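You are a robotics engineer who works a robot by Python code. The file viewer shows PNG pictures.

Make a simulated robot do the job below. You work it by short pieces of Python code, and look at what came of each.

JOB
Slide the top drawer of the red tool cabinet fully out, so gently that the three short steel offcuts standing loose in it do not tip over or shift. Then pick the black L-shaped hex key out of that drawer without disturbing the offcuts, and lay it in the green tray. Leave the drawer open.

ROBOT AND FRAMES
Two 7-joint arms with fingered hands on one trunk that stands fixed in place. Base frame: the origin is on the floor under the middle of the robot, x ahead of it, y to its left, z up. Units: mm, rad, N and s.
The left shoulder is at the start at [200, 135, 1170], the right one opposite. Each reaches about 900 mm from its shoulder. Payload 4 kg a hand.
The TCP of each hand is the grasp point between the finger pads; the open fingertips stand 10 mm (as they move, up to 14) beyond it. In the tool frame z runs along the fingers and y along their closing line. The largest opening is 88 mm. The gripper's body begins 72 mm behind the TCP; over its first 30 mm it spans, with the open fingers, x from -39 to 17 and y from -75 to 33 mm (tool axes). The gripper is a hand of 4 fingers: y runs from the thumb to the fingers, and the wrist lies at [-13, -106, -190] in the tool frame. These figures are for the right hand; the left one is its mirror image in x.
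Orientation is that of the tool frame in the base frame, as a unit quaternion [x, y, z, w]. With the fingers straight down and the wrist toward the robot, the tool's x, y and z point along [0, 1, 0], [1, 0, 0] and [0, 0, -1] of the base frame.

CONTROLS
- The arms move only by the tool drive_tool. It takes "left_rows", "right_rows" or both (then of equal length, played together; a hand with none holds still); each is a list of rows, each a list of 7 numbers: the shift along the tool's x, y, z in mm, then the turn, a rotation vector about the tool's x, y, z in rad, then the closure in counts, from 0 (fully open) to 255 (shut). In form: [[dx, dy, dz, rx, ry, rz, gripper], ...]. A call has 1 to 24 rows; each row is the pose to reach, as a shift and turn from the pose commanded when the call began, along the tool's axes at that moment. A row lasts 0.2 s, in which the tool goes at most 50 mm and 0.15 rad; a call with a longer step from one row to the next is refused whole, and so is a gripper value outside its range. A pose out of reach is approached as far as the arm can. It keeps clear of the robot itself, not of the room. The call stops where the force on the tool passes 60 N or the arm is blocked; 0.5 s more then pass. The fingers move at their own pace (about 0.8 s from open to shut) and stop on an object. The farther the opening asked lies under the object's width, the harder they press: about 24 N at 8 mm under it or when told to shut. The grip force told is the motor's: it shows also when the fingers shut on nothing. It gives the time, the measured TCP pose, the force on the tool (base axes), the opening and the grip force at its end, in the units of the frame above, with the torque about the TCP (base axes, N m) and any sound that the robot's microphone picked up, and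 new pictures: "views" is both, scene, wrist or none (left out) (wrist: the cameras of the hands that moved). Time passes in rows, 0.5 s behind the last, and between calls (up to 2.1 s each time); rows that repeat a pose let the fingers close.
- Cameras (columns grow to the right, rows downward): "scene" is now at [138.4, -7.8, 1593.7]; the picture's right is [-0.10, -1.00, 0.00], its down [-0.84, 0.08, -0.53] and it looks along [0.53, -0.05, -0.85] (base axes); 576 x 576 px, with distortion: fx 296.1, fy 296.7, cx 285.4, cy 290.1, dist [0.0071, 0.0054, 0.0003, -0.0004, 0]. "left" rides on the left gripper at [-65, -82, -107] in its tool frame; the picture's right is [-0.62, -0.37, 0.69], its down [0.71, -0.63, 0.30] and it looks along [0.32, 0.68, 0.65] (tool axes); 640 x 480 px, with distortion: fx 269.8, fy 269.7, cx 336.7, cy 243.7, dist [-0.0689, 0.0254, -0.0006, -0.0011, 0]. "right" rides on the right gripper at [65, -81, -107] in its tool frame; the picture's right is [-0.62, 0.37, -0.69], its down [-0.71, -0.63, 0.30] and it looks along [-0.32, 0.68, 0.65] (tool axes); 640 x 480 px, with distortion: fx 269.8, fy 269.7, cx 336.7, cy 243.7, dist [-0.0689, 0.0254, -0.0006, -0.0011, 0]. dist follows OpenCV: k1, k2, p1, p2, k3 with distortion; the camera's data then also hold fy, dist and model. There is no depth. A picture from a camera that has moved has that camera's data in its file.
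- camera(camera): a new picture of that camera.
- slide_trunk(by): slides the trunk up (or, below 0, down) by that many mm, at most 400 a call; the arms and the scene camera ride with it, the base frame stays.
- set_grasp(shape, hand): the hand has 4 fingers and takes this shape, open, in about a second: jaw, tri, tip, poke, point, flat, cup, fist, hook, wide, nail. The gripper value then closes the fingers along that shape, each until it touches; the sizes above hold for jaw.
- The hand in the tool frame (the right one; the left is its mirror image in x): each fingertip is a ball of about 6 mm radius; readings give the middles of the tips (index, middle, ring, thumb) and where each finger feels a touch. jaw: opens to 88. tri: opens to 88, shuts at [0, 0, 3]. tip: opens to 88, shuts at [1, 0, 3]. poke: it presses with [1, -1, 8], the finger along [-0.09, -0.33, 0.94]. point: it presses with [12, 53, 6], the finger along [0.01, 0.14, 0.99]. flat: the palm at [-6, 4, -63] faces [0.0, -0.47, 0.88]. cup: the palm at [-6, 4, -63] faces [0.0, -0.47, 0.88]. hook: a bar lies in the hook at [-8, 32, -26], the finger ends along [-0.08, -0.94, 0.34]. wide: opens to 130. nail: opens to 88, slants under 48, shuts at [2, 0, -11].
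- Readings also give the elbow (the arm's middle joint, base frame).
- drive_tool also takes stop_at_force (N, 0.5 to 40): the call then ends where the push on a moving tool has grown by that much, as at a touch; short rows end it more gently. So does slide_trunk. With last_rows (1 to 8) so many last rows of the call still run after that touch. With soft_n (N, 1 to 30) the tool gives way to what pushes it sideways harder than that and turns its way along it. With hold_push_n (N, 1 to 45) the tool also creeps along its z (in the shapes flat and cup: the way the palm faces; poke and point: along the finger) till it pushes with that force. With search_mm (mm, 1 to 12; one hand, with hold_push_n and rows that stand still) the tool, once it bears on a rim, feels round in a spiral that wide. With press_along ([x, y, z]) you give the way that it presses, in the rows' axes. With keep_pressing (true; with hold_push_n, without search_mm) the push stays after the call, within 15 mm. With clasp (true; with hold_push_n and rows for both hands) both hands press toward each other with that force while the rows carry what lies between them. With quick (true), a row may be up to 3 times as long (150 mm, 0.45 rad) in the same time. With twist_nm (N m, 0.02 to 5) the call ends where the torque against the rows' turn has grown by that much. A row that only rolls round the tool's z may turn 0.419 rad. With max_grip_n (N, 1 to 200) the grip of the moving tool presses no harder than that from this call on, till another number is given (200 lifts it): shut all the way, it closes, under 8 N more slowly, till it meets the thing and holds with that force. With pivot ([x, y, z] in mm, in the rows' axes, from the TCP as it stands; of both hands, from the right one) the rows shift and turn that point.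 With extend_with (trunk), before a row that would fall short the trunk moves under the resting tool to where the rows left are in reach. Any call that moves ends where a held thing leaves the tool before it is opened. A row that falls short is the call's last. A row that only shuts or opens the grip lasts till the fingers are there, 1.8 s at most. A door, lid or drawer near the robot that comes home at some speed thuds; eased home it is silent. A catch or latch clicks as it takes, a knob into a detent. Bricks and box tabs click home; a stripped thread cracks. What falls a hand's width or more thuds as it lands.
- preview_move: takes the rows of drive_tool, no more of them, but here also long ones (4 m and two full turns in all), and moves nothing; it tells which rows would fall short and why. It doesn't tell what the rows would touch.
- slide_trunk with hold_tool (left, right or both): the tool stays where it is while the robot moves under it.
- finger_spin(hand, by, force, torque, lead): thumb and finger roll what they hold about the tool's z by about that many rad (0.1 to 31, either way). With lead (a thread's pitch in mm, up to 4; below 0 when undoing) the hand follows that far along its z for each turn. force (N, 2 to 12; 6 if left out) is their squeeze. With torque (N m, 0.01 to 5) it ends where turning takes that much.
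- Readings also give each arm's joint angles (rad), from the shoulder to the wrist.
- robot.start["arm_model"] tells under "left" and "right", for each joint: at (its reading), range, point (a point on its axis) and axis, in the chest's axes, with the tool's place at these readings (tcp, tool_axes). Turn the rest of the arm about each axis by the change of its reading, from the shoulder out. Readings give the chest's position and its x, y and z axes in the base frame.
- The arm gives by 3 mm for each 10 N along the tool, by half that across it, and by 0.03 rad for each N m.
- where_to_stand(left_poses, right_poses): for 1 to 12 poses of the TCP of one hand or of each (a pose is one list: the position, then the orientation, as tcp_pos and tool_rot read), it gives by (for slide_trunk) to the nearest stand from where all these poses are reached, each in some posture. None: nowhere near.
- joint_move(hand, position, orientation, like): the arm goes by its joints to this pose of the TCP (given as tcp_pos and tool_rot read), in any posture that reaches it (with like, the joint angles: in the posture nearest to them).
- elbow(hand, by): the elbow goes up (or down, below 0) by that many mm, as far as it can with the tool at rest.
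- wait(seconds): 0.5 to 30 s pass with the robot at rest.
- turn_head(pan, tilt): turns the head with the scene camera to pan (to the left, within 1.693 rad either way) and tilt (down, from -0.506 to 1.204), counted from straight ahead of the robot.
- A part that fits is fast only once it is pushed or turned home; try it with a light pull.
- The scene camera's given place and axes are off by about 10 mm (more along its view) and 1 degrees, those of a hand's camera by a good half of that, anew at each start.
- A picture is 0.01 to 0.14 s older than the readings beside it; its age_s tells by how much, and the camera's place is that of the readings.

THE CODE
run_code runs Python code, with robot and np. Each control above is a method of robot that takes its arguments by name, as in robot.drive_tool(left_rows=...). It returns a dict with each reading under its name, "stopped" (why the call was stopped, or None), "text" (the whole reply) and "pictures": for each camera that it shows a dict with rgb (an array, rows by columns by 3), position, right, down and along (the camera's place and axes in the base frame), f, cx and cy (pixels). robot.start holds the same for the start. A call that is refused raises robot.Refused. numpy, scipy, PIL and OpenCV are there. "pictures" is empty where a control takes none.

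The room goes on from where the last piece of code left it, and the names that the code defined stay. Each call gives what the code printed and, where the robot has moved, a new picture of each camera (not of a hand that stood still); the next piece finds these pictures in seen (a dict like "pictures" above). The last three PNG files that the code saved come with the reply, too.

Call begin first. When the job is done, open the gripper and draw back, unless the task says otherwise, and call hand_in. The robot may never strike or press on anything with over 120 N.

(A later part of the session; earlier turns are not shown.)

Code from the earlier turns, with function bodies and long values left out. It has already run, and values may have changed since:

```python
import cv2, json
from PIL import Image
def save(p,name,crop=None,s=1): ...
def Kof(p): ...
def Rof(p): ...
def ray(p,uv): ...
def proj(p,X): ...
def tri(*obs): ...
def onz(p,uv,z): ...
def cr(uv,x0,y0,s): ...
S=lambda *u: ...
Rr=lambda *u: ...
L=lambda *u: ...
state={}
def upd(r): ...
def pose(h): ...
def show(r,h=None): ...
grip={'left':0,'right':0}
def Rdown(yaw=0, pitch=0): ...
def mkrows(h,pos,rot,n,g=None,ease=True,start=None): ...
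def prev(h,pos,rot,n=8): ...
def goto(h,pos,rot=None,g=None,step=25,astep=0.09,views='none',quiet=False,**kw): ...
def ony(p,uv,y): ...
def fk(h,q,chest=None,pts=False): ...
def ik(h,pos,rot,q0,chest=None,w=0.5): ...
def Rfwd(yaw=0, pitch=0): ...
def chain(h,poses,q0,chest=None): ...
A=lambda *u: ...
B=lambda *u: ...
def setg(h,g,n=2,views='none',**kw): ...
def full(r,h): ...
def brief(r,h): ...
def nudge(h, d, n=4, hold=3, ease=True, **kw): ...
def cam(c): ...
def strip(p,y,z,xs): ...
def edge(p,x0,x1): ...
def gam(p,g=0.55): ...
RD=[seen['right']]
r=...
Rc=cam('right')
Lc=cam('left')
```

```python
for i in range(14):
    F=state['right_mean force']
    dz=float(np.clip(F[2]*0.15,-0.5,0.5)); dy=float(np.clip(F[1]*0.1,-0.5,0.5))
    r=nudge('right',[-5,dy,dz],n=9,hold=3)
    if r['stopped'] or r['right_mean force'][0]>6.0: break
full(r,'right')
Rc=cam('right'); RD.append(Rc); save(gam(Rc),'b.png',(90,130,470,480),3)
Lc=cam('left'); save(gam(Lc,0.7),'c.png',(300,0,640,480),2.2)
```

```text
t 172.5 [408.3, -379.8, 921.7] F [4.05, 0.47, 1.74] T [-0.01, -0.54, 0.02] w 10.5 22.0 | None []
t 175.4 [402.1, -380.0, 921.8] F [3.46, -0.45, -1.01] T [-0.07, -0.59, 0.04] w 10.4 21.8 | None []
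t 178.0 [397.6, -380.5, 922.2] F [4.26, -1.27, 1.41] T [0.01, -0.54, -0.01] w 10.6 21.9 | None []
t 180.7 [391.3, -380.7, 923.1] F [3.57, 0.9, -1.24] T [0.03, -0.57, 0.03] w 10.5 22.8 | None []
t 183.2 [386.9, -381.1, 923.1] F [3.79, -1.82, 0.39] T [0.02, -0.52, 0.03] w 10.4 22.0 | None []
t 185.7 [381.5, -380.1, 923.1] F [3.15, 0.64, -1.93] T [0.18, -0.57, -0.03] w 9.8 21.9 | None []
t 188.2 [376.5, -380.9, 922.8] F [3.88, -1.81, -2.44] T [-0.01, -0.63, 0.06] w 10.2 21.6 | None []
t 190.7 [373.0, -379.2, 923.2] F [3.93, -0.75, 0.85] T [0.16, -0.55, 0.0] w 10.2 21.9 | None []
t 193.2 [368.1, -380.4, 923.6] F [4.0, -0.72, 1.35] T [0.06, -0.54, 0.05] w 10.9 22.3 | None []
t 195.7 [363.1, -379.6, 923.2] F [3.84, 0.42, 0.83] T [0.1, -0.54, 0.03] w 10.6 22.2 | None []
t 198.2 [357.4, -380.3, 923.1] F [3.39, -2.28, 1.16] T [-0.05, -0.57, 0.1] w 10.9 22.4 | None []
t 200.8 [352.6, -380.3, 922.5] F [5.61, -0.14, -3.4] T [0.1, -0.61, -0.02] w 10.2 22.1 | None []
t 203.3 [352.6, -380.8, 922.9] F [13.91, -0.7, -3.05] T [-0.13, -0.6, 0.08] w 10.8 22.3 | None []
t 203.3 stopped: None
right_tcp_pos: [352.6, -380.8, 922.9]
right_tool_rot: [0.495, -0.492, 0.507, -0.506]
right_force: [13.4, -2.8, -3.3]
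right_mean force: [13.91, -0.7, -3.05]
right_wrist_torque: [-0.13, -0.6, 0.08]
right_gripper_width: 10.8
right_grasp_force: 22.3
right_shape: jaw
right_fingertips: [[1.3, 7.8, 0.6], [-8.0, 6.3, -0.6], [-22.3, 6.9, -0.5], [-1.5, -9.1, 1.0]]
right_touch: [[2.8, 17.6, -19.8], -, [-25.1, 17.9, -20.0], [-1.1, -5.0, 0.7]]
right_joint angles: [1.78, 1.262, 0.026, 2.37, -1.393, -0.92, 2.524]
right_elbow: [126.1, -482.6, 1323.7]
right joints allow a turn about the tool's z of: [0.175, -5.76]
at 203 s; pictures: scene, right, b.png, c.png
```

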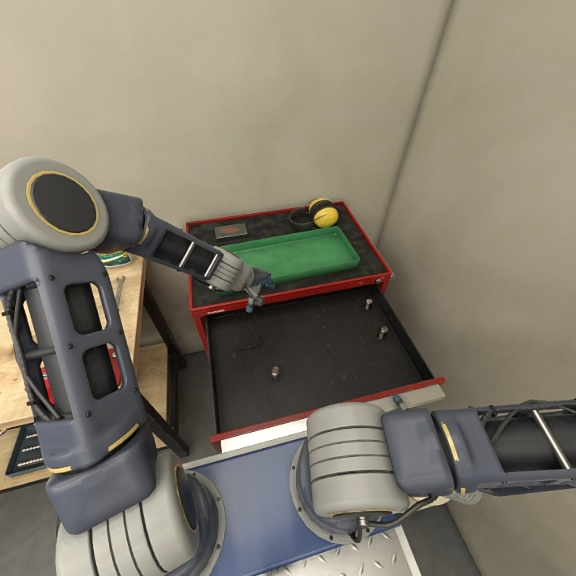

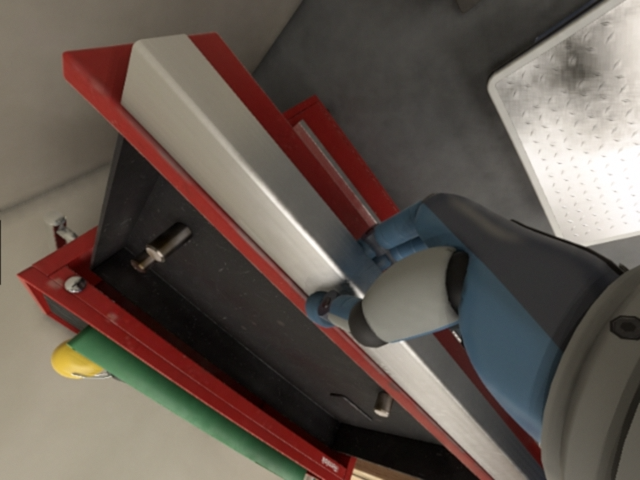

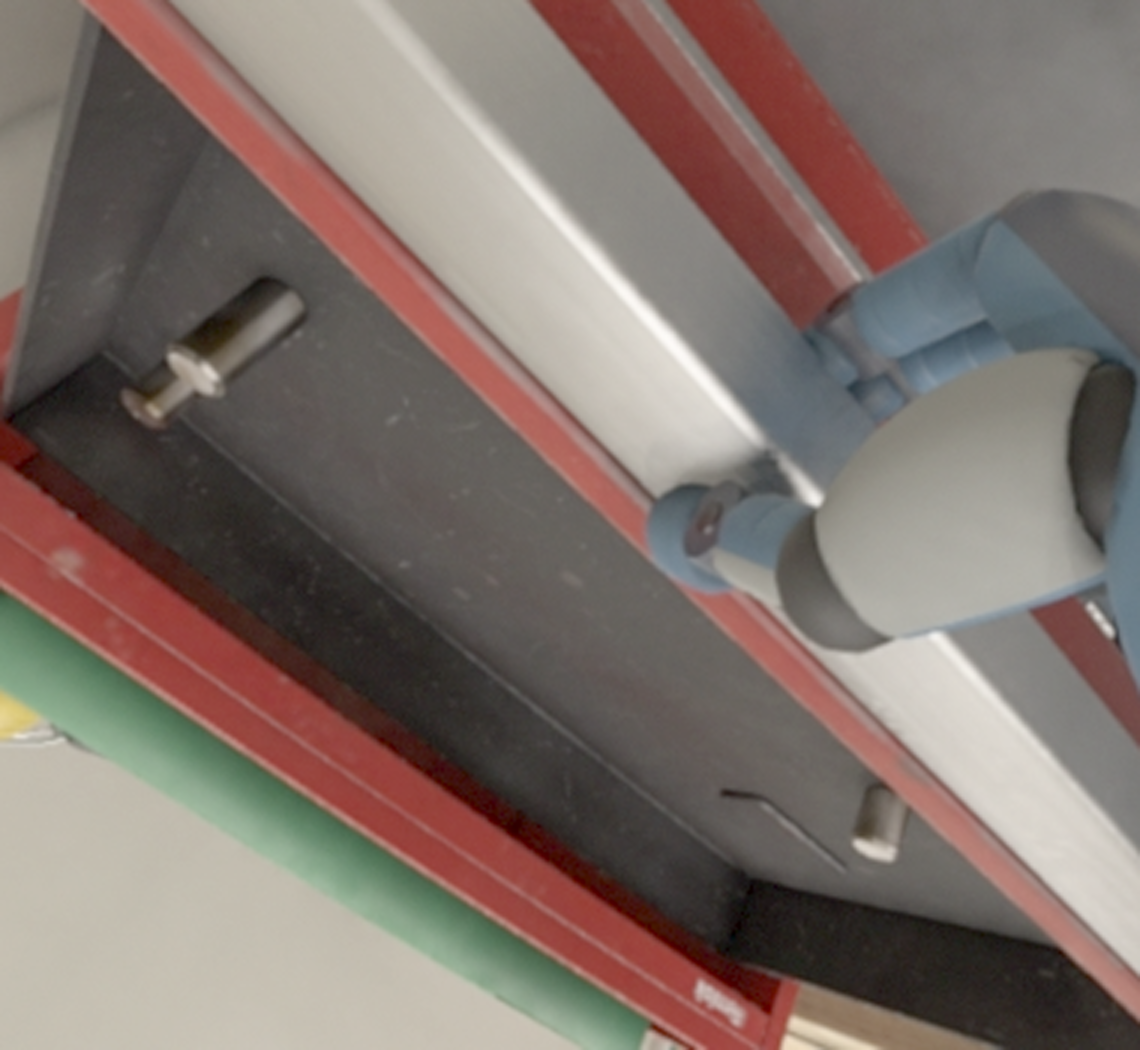

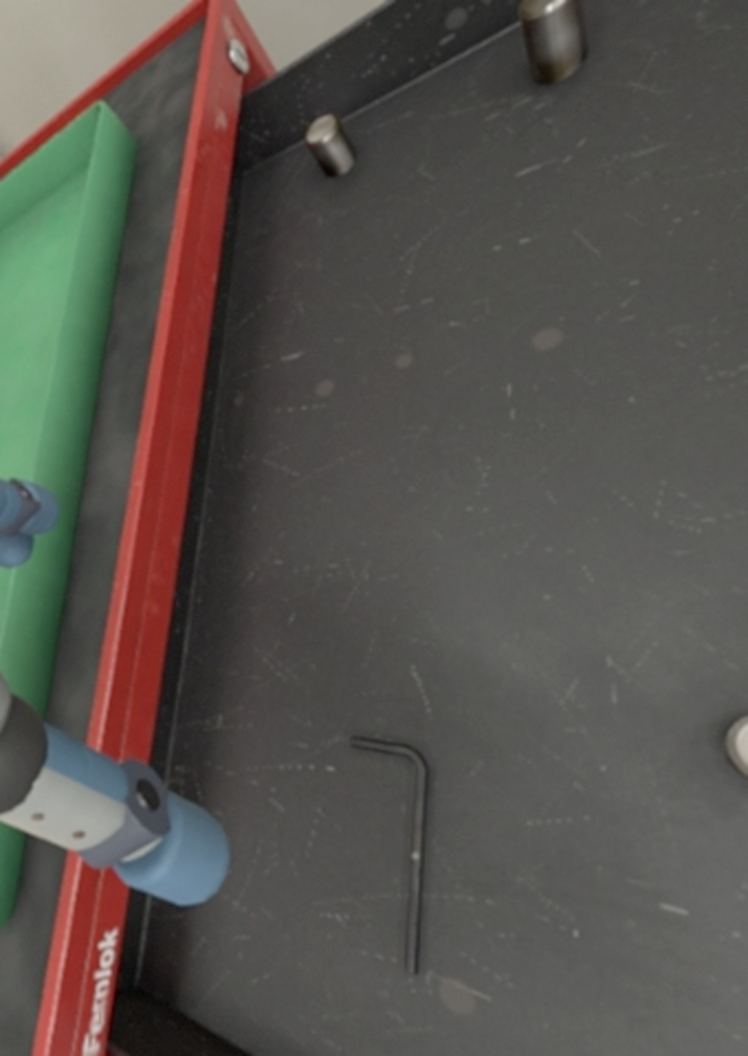

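```python
def shift(a,b,box):
    x0,y0,x1,y1=box
    A=cv2.cvtColor(a['rgb'],cv2.COLOR_RGB2GRAY)[y0:y1,x0:x1].astype(np.float32); B=cv2.cvtColor(b['rgb'],cv2.COLOR_RGB2GRAY)[y0:y1,x0:x1].astype(np.float32)
    A=cv2.GaussianBlur(A,(0,0),1); B=cv2.GaussianBlur(B,(0,0),1)
    W=np.eye(2,3,dtype=np.float32); cc,W=cv2.findTransformECC(A,B,W,cv2.MOTION_TRANSLATION,(3,100,1e-6)); return W[:,2].round(2),round(cc,3)
Lend=Lc; kb=(445,320,520,460)
r=nudge('right',[-2,0,-0.5],n=6); print(shift(Lend,cam('left'),kb))
for i in range(8):
    r=nudge('right',[1.5 if state['right_mean force'][0]>8 else 1.0,0,0],n=4); print(shift(Lend,cam('left'),kb))
    if r['right_mean force'][0]<4.0: break
```

```text
t 205.2 [352.4, -380.0, 922.1] F [17.5, -0.51, -2.32] T [-0.03, -0.55, -0.01] w 10.1 21.9 | None []
(array([0.12, 0.1 ], dtype=float32), 0.976)
t 206.7 [352.7, -380.0, 922.1] F [14.46, -1.24, -1.71] T [-0.01, -0.55, 0.01] w 10.1 22.0 | None []
(array([0.09, 0.07], dtype=float32), 0.978)
t 208.2 [351.8, -380.1, 924.0] F [12.4, -0.44, -1.34] T [-0.03, -0.55, 0.02] w 10.2 21.9 | None []
(array([0.07, 0.05], dtype=float32), 0.98)
t 209.7 [352.1, -379.9, 924.0] F [9.36, -1.02, -0.26] T [-0.03, -0.53, 0.04] w 10.2 21.9 | None []
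(array([-0.01,  0.05], dtype=float32), 0.983)
t 211.3 [351.9, -381.0, 922.6] F [7.22, -1.15, -0.15] T [-0.09, -0.54, 0.07] w 10.3 21.8 | None []
(array([-0.03, -0.09], dtype=float32), 0.996)
t 212.8 [352.2, -381.3, 922.5] F [4.47, -0.47, 0.62] T [-0.09, -0.52, 0.05] w 10.4 22.3 | None []
(array([ 0.01, -0.16], dtype=float32), 0.993)
t 214.4 [353.1, -381.9, 921.8] F [2.72, 0.65, 1.27] T [-0.02, -0.59, 0.07] w 10.4 22.4 | None []
(array([-0.05,  0.03], dtype=float32), 0.983)
at 214 s; pictures: scene, right
```

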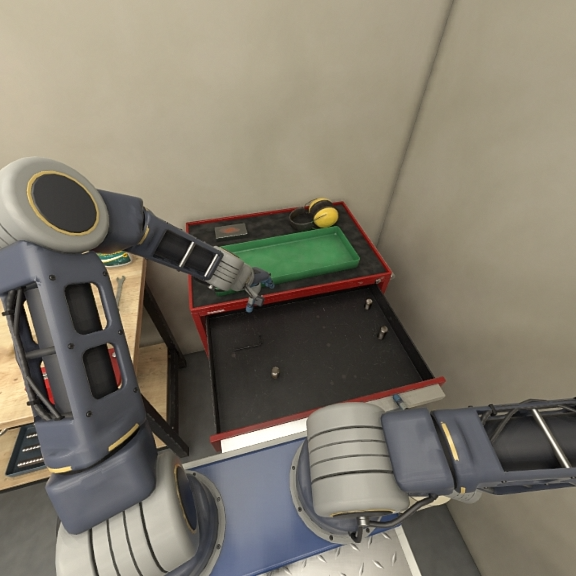

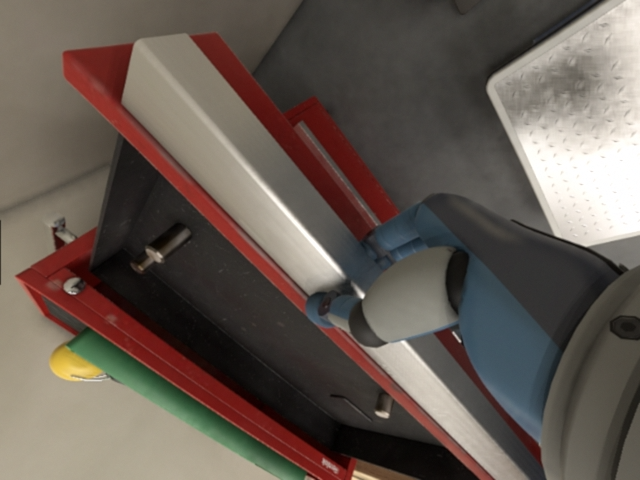

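```python
for f in (14,8,4):
    r=robot.drive_tool(right_rows=[[0,0,0,0,0,0,255]]*4,max_grip_n=f); brief(r,'right'); print(shift(Lend,cam('left'),kb))
r=robot.drive_tool(right_rows=[[0,0,0,0,0,0,g] for g in (235,220,205,195,185,175,165,155,140,125,110,95,95,95)]); grip['right']=95; full(r,'right'); print(shift(Lend,cam('left'),kb))
```

```text
t 215.6 [353.4, -379.8, 922.3] F [3.09, 1.94, 0.14] T [0.0, -0.42, 0.02] w 11.4 13.8 | None []
(array([ 0.01, -0.13], dtype=float32), 0.993)
t 216.8 [353.1, -379.7, 922.0] F [3.03, 2.01, -0.98] T [-0.03, -0.2, 0.01] w 12.7 7.6 | None []
(array([ 0.01, -0.2 ], dtype=float32), 0.991)
t 218.1 [351.9, -381.0, 922.1] F [2.4, 1.36, -0.6] T [-0.02, -0.11, 0.02] w 12.7 4.1 | None []
(array([ 0.03, -0.14], dtype=float32), 0.993)
t 222.6 stopped: None
right_tcp_pos: [352.2, -381.2, 922.4]
right_tool_rot: [0.5, -0.5, 0.501, -0.499]
right_force: [-0.4, -0.3, -0.4]
right_mean force: [0.27, 0.27, -0.12]
right_wrist_torque: [0.0, 0.02, 0.01]
right_gripper_width: 54.9
right_grasp_force: 0.0
right_shape: jaw
right_fingertips: [[5.1, 32.1, 2.8], [-10.5, 34.3, 2.5], [-22.8, 33.9, -0.4], [0.0, -34.2, 2.4]]
right_joint angles: [1.768, 1.251, 0.026, 2.381, -1.363, -0.908, 2.517]
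right_elbow: [132.7, -481.9, 1325.5]
right joints allow a turn about the tool's z of: [0.175, -5.76]
(array([0.1 , 0.03], dtype=float32), 0.981)
at 223 s; pictures: scene, right
```

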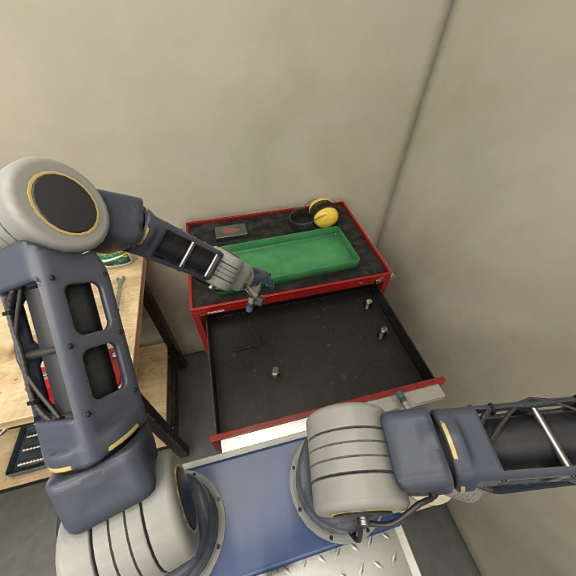

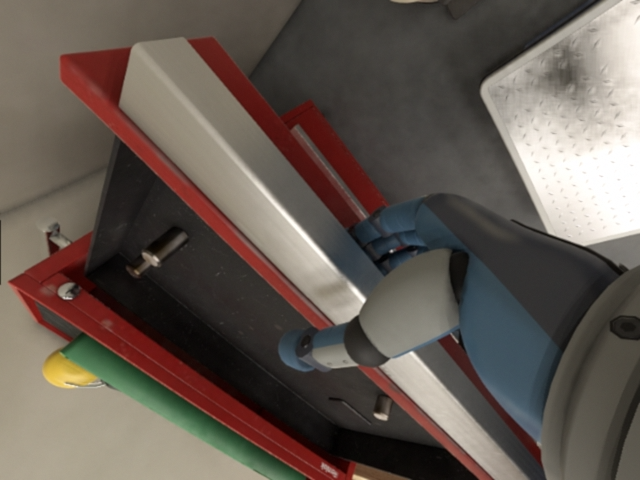

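```python
prev('right',[290,-390,918],Rfwd(0,0))
r=goto('right',[348,-381,917],Rfwd(0,0),step=2)
r=goto('right',[292,-390,917],Rfwd(0,0),step=6)
print(shift(Lend,cam('left'),kb))
prev('right',[280,-470,1020],Rfwd(0,0))
```

```text
every row is in reach
right fingertips at the last pose, as now bent (base frame): [[293.0, -395.0, 884.0], [293.0, -380.0, 883.0], [290.0, -367.0, 883.0], [292.0, -390.0, 951.0]]
t 223.6 stopped None
  right tcp_pos=[347.2, -381.5, 916.0] tool_rot=[0.5, -0.5, 0.502, -0.498] force=[0.1, 0.0, -0.6] wrist_torque=[-0.02, -0.02, -0.05] gripper_width=54.9 grasp_force=0.1
  q [1.777, 1.267, 0.017, 2.368, -1.375, -0.911, 2.512] elbow [127.2, -481.5, 1321.4]
t 226.1 stopped None
  right tcp_pos=[293.1, -387.6, 918.1] tool_rot=[0.502, -0.499, 0.499, -0.501] force=[-0.3, -0.3, -0.3] wrist_torque=[0.01, 0.02, -0.02] gripper_width=54.9 grasp_force=0.1
  q [1.855, 1.241, -0.091, 2.307, -1.593, -0.941, 2.621] elbow [96.2, -472.9, 1332.8]
(array([ 0.06, -0.17], dtype=float32), 0.992)
every row is in reach
right fingertips at the last pose, as now bent (base frame): [[282.0, -477.0, 986.0], [282.0, -462.0, 985.0], [279.0, -449.0, 985.0], [282.0, -472.0, 1053.0]]
at 226 s; pictures: scene, right
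```

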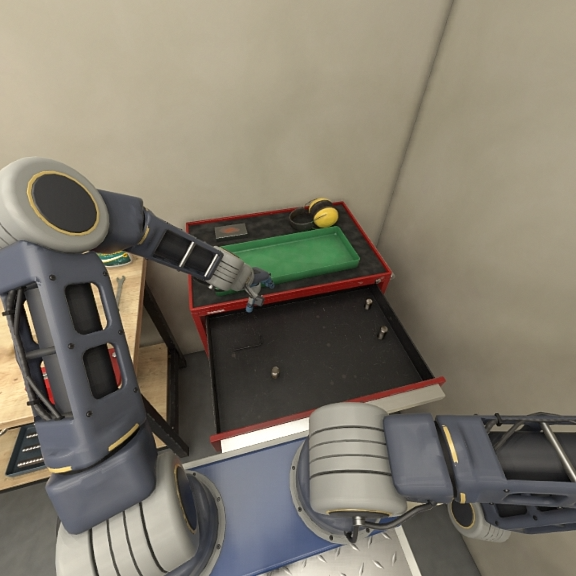

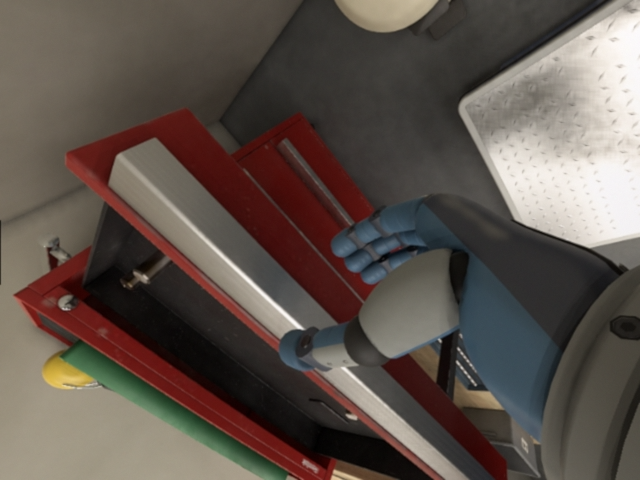

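```python
r=goto('right',[285,-450,1030],Rfwd(0,0),step=15)
LA=cam('left'); SA=cam('scene')
r=robot.set_grasp(shape='nail',hand='left'); full(r,'left')
r=goto('left',[600,-20,1030],Rdown(0),views='wrist'); LB=r['pictures']['left']
save(gam(LA,.7),'a.png',(420,280,640,480),4.5)
save(gam(LB,.7),'b.png',s=1.6)
save(gam(SA,.7),'c.png',(190,260,450,460),4)
```

```text
t 228.5 stopped None
  right tcp_pos=[283.1, -452.4, 1028.5] tool_rot=[-0.498, 0.502, -0.499, 0.501] force=[0.6, -0.1, 0.3] wrist_torque=[-0.01, -0.01, 0.0] gripper_width=54.8 grasp_force=0.1
  q [1.515, 0.93, -0.431, 2.316, -1.731, -1.25, 3.016] elbow [202.3, -444.5, 1438.6]
t 229.4 stopped: None
left_tcp_pos: [658.7, -88.1, 1068.8]
left_tool_rot: [0.924, 0.382, 0.001, -0.001]
left_force: [-0.5, 0.4, -0.1]
left_wrist_torque: [0.01, 0.04, -0.02]
left_gripper_width: 87.8
left_grasp_force: 0.0
left_shape: nail
left_fingertips: [[-1.1, 49.1, 2.1], [7.5, -3.9, -36.8], [21.0, -6.3, -42.4], [0.0, -50.0, 1.1]]
left_joint angles: [0.215, 0.731, 0.71, 2.059, 0.885, -0.161, -1.484]
left_elbow: [461.5, 167.4, 1499.1]
t 231.7 stopped None
  left tcp_pos=[599.4, -20.2, 1031.4] tool_rot=[0.709, 0.705, 0.0, 0.002] force=[0.6, 0.0, 0.4] wrist_torque=[0.02, 0.03, -0.03] gripper_width=87.8 grasp_force=0.1
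  q [0.302, 0.834, 0.888, 2.374, 0.939, -0.92, -0.824] elbow [477.2, 191.8, 1473.6]
at 232 s; pictures: scene, right, left, a.png, b.png, c.png
```

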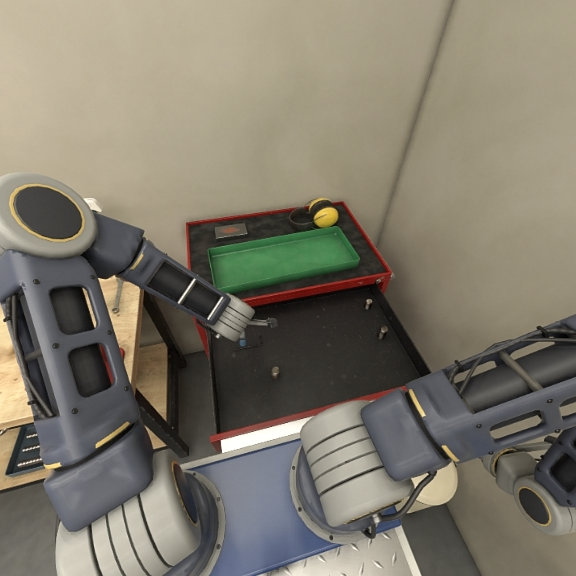

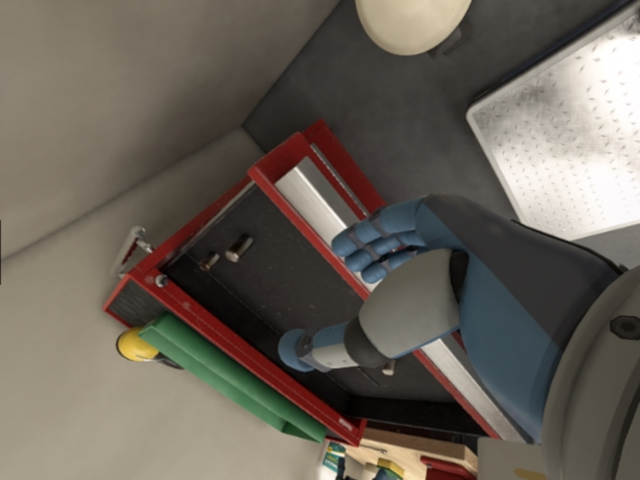

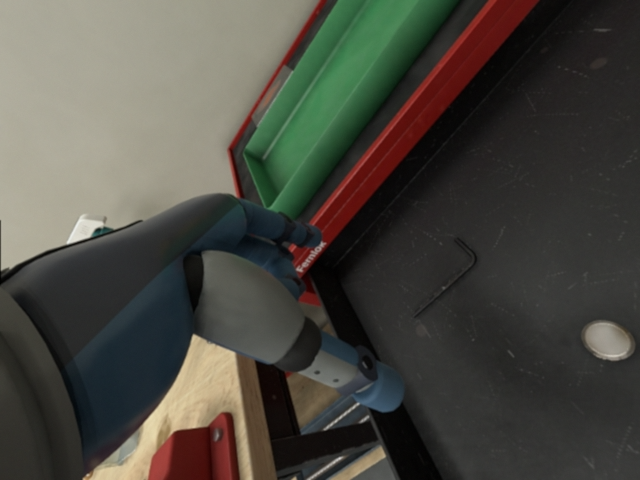

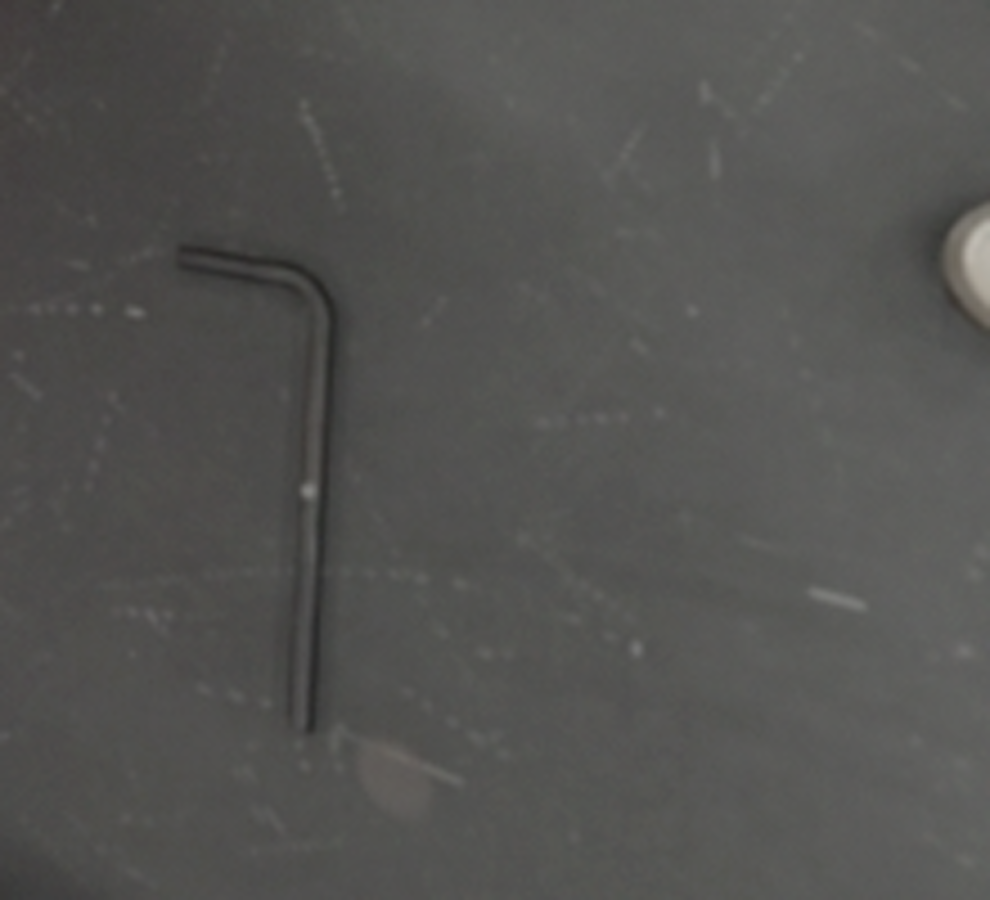

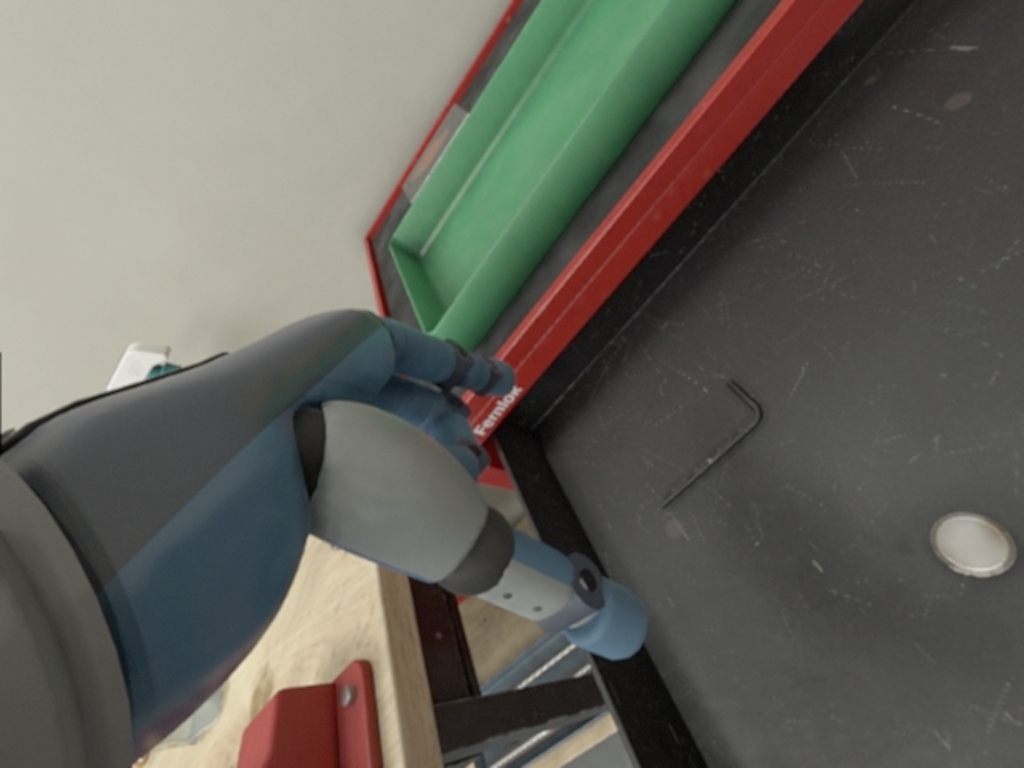

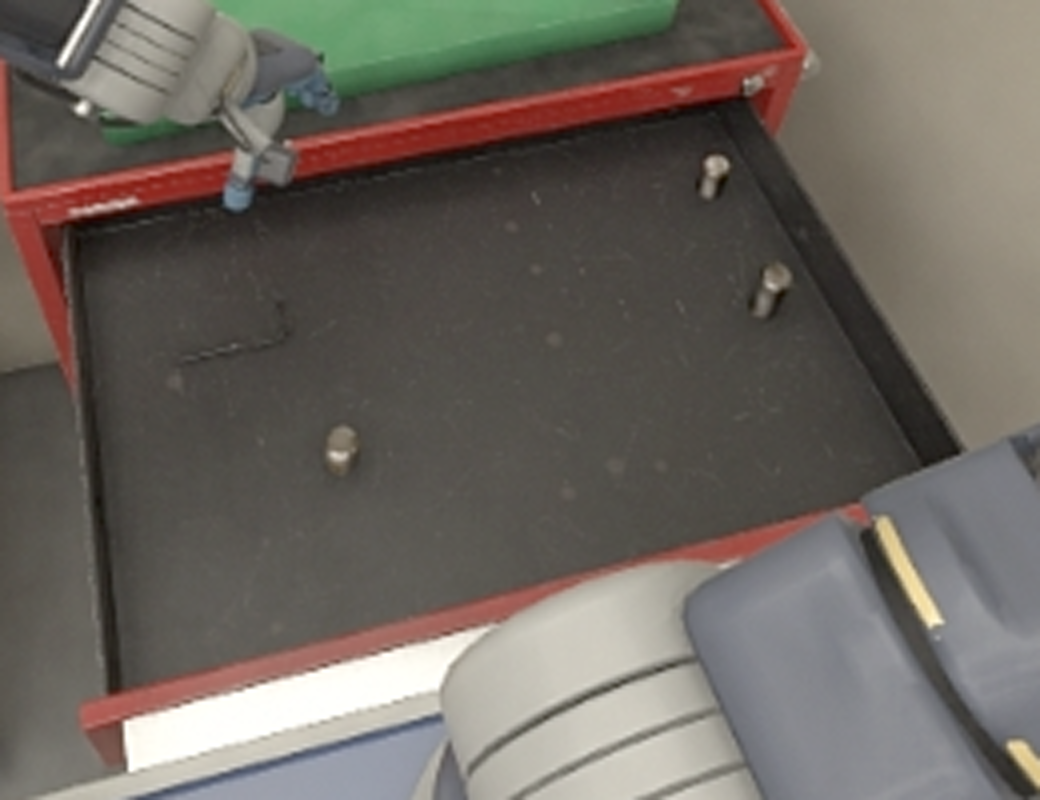

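```python
r=goto('left',[610,40,970],Rdown(0),views='wrist'); LC=r['pictures']['left']
A=lambda *u:(LA,cr(u,420,280,4.5)); B=lambda *u:(LB,cr(u,0,0,1.6)); C=lambda *u:(SA,cr(u,190,260,4))
print('long end',tri(A(303,732),B(664,505)),tri(A(303,732),B(664,505),C(178,361)))
print('short end',tri(A(178,256),B(730,382)),tri(A(178,256),B(730,382),C(280,303)))
print('dot',tri(A(308,491),B(710,461)))
print('offcut top',tri(B(968,540),C(343,440)))
save(gam(LB,.7),'a.png',(390,215,510,345),8)
u=proj(LC,[645,-15,845])[0].astype(int); c3=(u[0]-75,u[1]-70,u[0]+75,u[1]+70); print(c3)
save(gam(LC,.7),'b.png',c3,7)
```

```text
t 233.1 stopped None
  left tcp_pos=[608.5, 40.6, 968.4] tool_rot=[0.706, 0.709, -0.001, 0.001] force=[-0.3, -0.4, -0.2] wrist_torque=[0.01, 0.01, -0.04] gripper_width=87.8 grasp_force=0.1
  q [0.415, 0.995, 0.759, 2.374, 0.651, -0.948, -0.775] elbow [499.2, 237.0, 1423.8]
long end (array([646.2,  16.9, 846.9]), [0.1, 0.1]) (array([644.2,  14.8, 856.9]), [1.1, 2.4, 3.4])
short end (array([679.7, -78.4, 849.9]), [1.1, 1.1]) (array([678.9, -76.2, 854.5]), [3.4, 2.1, 5.1])
dot (array([645.6, -31.8, 852.7]), [1.4, 1.4])
offcut top (array([531. , -93.9, 895.2]), [2.8, 2.8])
(np.int64(386), np.int64(179), np.int64(536), np.int64(319))
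at 233 s; pictures: scene, left, a.png, b.png
```

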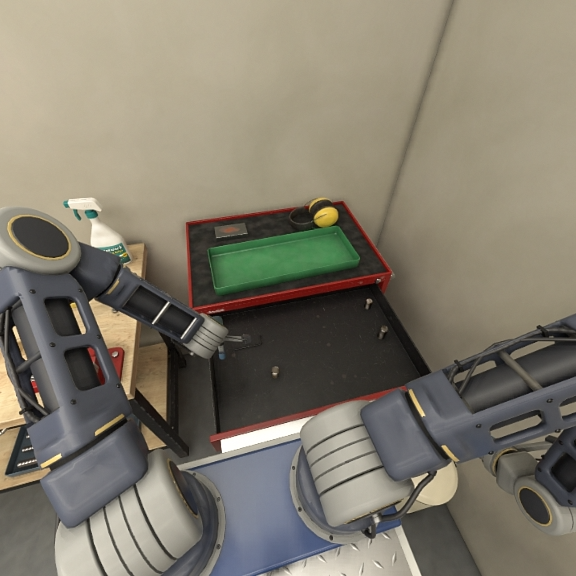

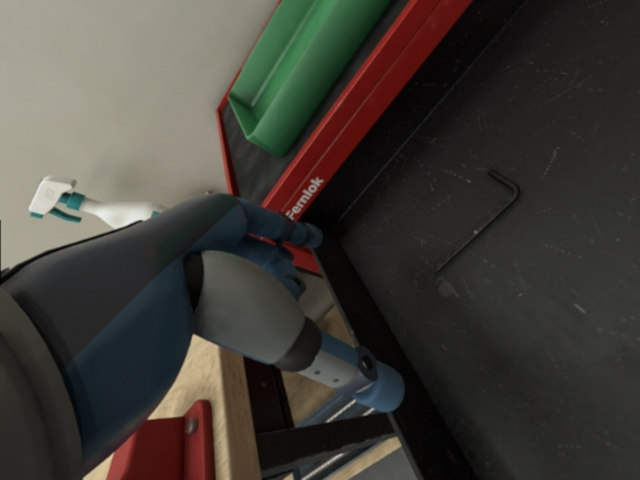

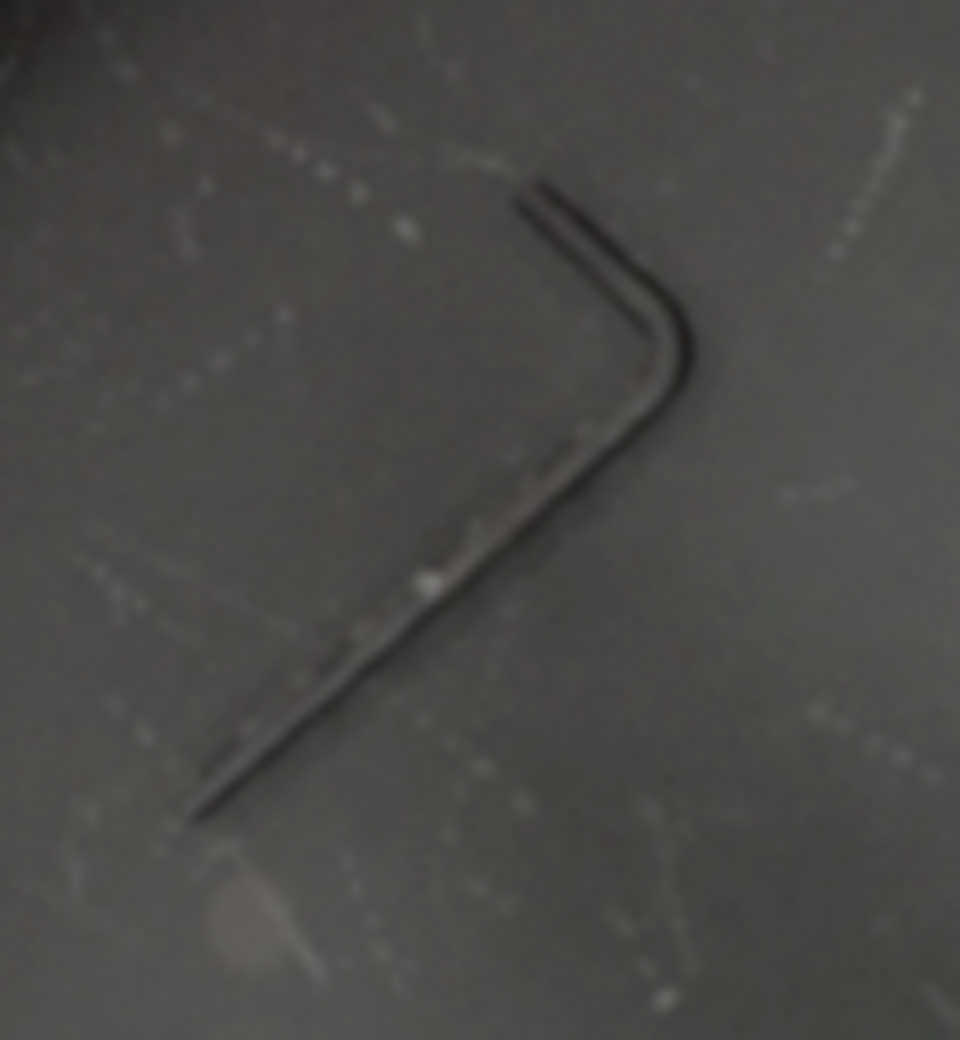

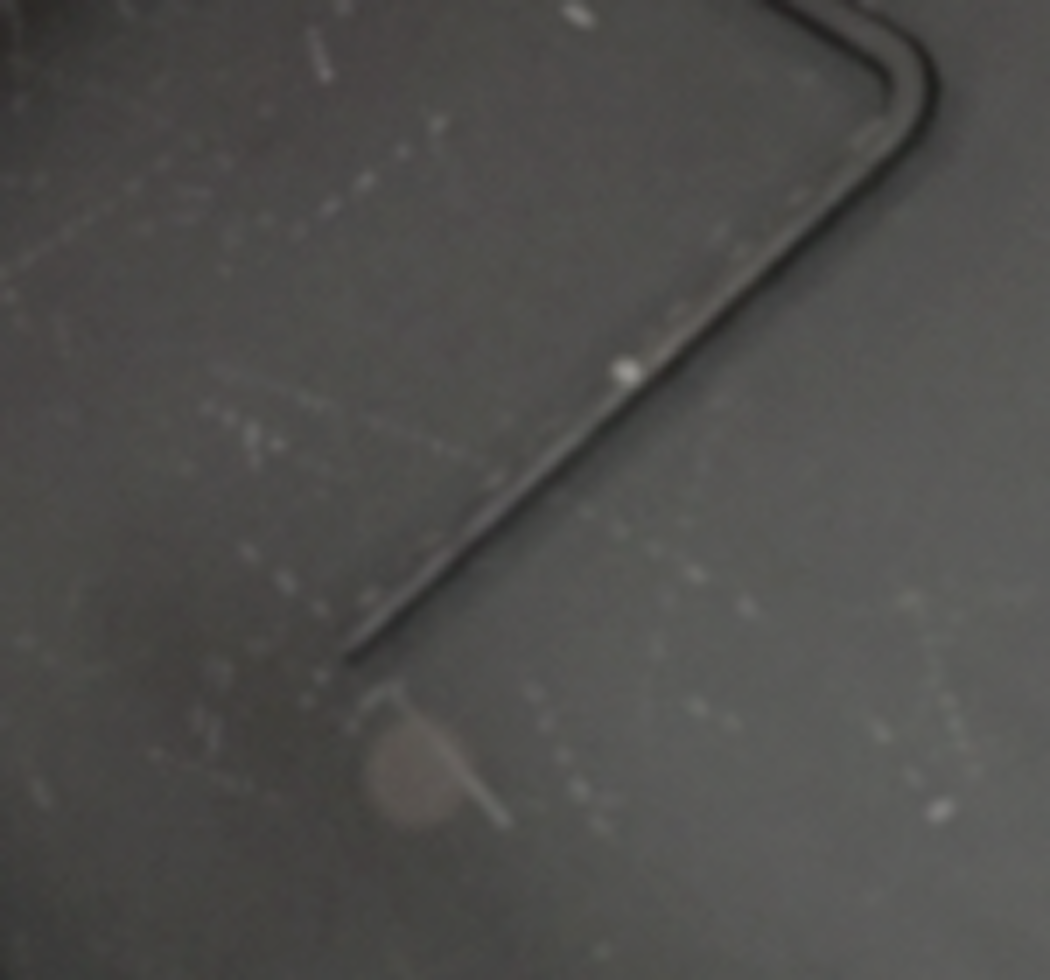

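```python
B=lambda *u:(LB,cr(u,390,215,8)); C=lambda *u:(LC,cr(u,386,179,7))
print('dot on key',tri(A(308,491),B(428,581),C(626,370)))
print('speck',tri(A(636,649),B(665,998),C(940,810)))
print('dash',tri(A(135,312),B(405,228),C(577,14)))
print('stain',tri(A(395,780),B(252,922),C(418,775)))
print('scratch end',tri(A(463,781),B(323,976),C(507,824)))
def ortho(p,z,x0,x1,y0,y1,s=6,g=0.7):
    xs=np.arange(x1,x0,-1/s); ys=np.arange(y1,y0,-1/s)
    Y,X=np.meshgrid(ys,xs); uv=proj(p,np.c_[X.ravel(),Y.ravel(),np.full(X.size,z)]).astype(np.float32)
    im=cv2.remap(gam(p,g),uv[:,0].reshape(X.shape),uv[:,1].reshape(X.shape),cv2.INTER_CUBIC)
    im=im.copy()
    for x in range(int(np.ceil(x0/10))*10,int(x1),10):
        v=int((x1-x)*s); cv2.line(im,(0,v),(8,v),(255,255,0),1); cv2.putText(im,str(x),(10,v+4),0,0.4,(255,255,0))
    for y in range(int(np.ceil(y0/10))*10,int(y1),10):
        u=int((y1-y)*s); cv2.line(im,(u,0),(u,8),(255,255,0),1); cv2.putText(im,str(y),(u-10,20),0,0.4,(255,255,0))
    return im
save(np.vstack([ortho(p,852,625,695,-100,35,s=6) for p in (LA,LB,LC)]),'a.png')
```

```text
dot on key (array([644.1, -33. , 856.4]), [1.1, 1.7, 1.5])
speck (array([586.9, -21. , 851.7]), [1.4, 1.5, 1.7])
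dash (array([688.6, -63.1, 850.9]), [1.1, 1.8, 1.4])
stain (array([627.5,  18.5, 848.6]), [0.8, 1.4, 1.4])
scratch end (array([615.3,  13.7, 849.9]), [1.2, 1.7, 1.4])
at 233 s; pictures: a.png
```

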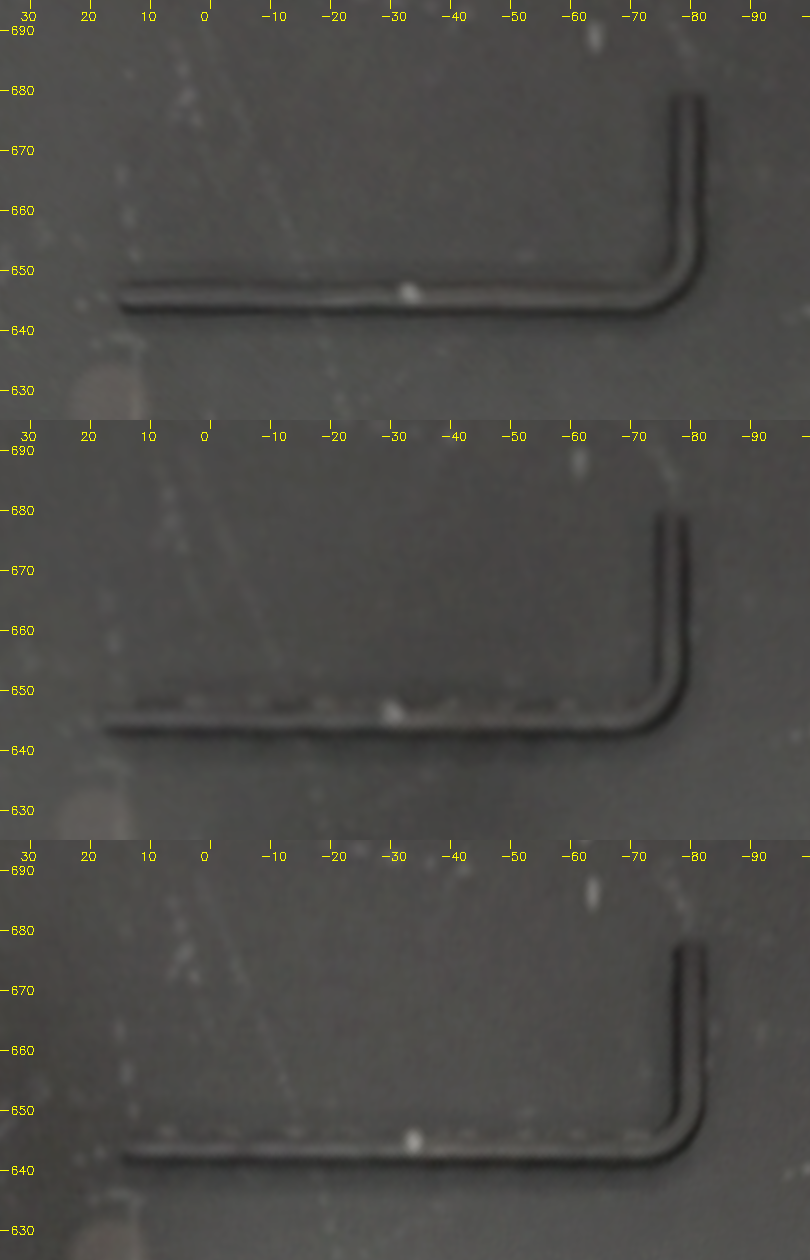

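```python
r=goto('left',[645,-44,950],Rdown(0),step=15)
for g in (120,170,200,215):
    r=setg('left',g,views='wrist'); print(g,r['left_gripper_width'],r['left_fingertips'],r['left_grasp_force'])
LD=r['pictures']['left']
save(gam(LD,.7),'a.png',(280,180,520,400),4)
```

```text
t 234.8 stopped None
  left tcp_pos=[646.6, -45.3, 950.1] tool_rot=[0.706, 0.708, 0.003, -0.002] force=[0.0, 0.2, 0.1] wrist_torque=[0.04, 0.02, 0.0] gripper_width=87.8 grasp_force=0.1
  q [0.187, 1.094, 0.775, 2.14, 0.836, -0.97, -0.855] elbow [530.2, 172.0, 1387.7]
120 47.9 [[-0.8, 29.2, -10.9], [7.3, -3.6, -40.4], [20.8, -5.4, -46.8], [-0.1, -29.7, -11.4]] 0.1
170 30.0 [[-1.2, 21.6, -10.7], [7.3, -3.6, -40.4], [20.7, -5.9, -46.0], [-1.0, -21.6, -11.7]] 0.1
200 18.2 [[-2.0, 15.4, -10.4], [6.7, -3.5, -38.9], [21.1, -6.0, -46.9], [-1.5, -15.5, -10.5]] 0.0
215 11.8 [[-1.7, 12.3, -11.5], [7.2, -2.4, -40.1], [21.1, -6.0, -46.9], [-2.3, -12.1, -11.8]] 0.1
at 240 s; pictures: scene, left, a.png
```

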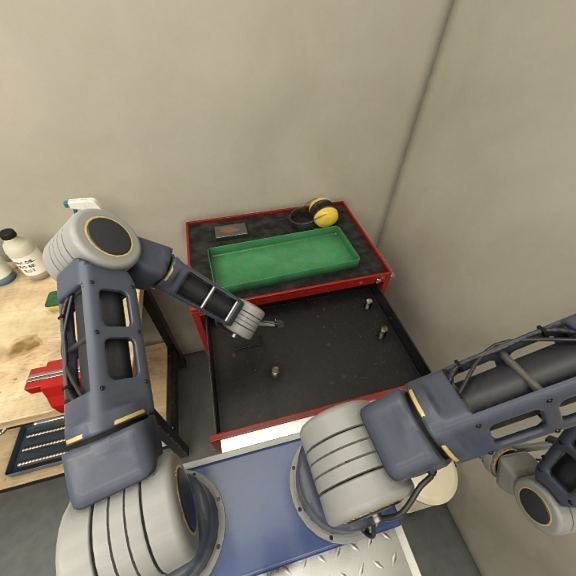

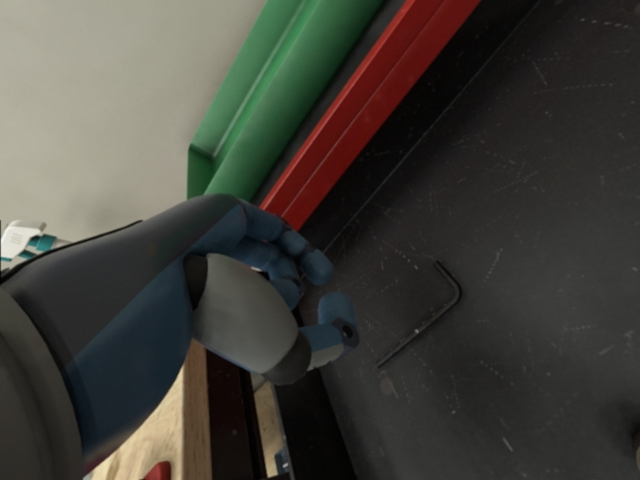

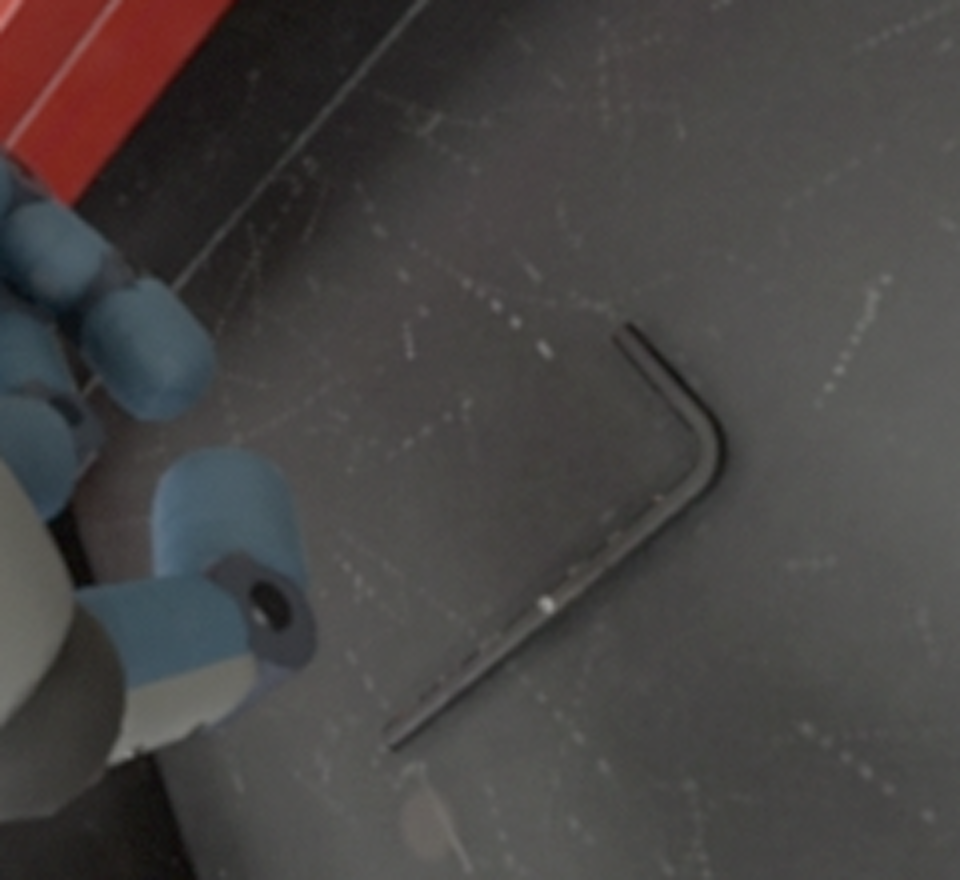

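```python
r=setg('left',200)
r=goto('left',[645,-44,900],Rdown(0),step=10,views='wrist'); LE=r['pictures']['left']
r=goto('left',[645,-44,868],Rdown(0),step=6,views='wrist'); LF=r['pictures']['left']
def tips(h='left'):
    p,R=pose(h); return p+R.apply(np.array(state[h+'_fingertips']))
print(tips())
def mark(p,pts,crop,s,name,g=.7):
    x0,y0,x1,y1=crop; im=cv2.resize(gam(p,g)[y0:y1,x0:x1],None,fx=s,fy=s,interpolation=cv2.INTER_CUBIC)
    for X,rad in pts:
        u=proj(p,X)[0]; c=(int((u[0]-x0+.5)*s),int((u[1]-y0+.5)*s)); d=(np.array(X)-p['position'])@p['along']
        cv2.circle(im,c,max(2,int(rad*p['f']/d*s)),(255,255,0),1)
    Image.fromarray(im).save(name)
T=tips(); mark(LF,[(T[0],6),(T[3],6),([645,-33,855],.5)],(270,200,470,400),5,'a.png')
save(np.vstack([ortho(p,852.5,625,695,-100,35,s=6) for p in (LD,LE,LF)]),'b.png')
```

```text
t 242.5 stopped None
  left tcp_pos=[645.0, -43.2, 899.4] tool_rot=[0.706, 0.709, -0.001, -0.002] force=[0.1, 0.6, 0.1] wrist_torque=[0.02, -0.03, -0.01] gripper_width=18.4 grasp_force=0.0
  q [0.164, 1.23, 0.714, 2.084, 0.712, -1.002, -0.796] elbow [550.4, 168.4, 1344.6]
t 244.2 stopped None
  left tcp_pos=[644.0, -44.9, 867.8] tool_rot=[0.71, 0.704, -0.003, -0.002] force=[0.0, 0.2, -0.3] wrist_torque=[0.03, -0.03, -0.01] gripper_width=18.4 grasp_force=0.0
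  q [0.154, 1.312, 0.688, 2.035, 0.649, -1.012, -0.787] elbow [554.5, 166.7, 1316.2]
[[660.257 -46.923 878.188]
 [641.945 -37.624 907.906]
 [638.394 -24.586 913.313]
 [628.471 -46.451 879.912]]
at 244 s; pictures: scene, left, a.png, b.png
```

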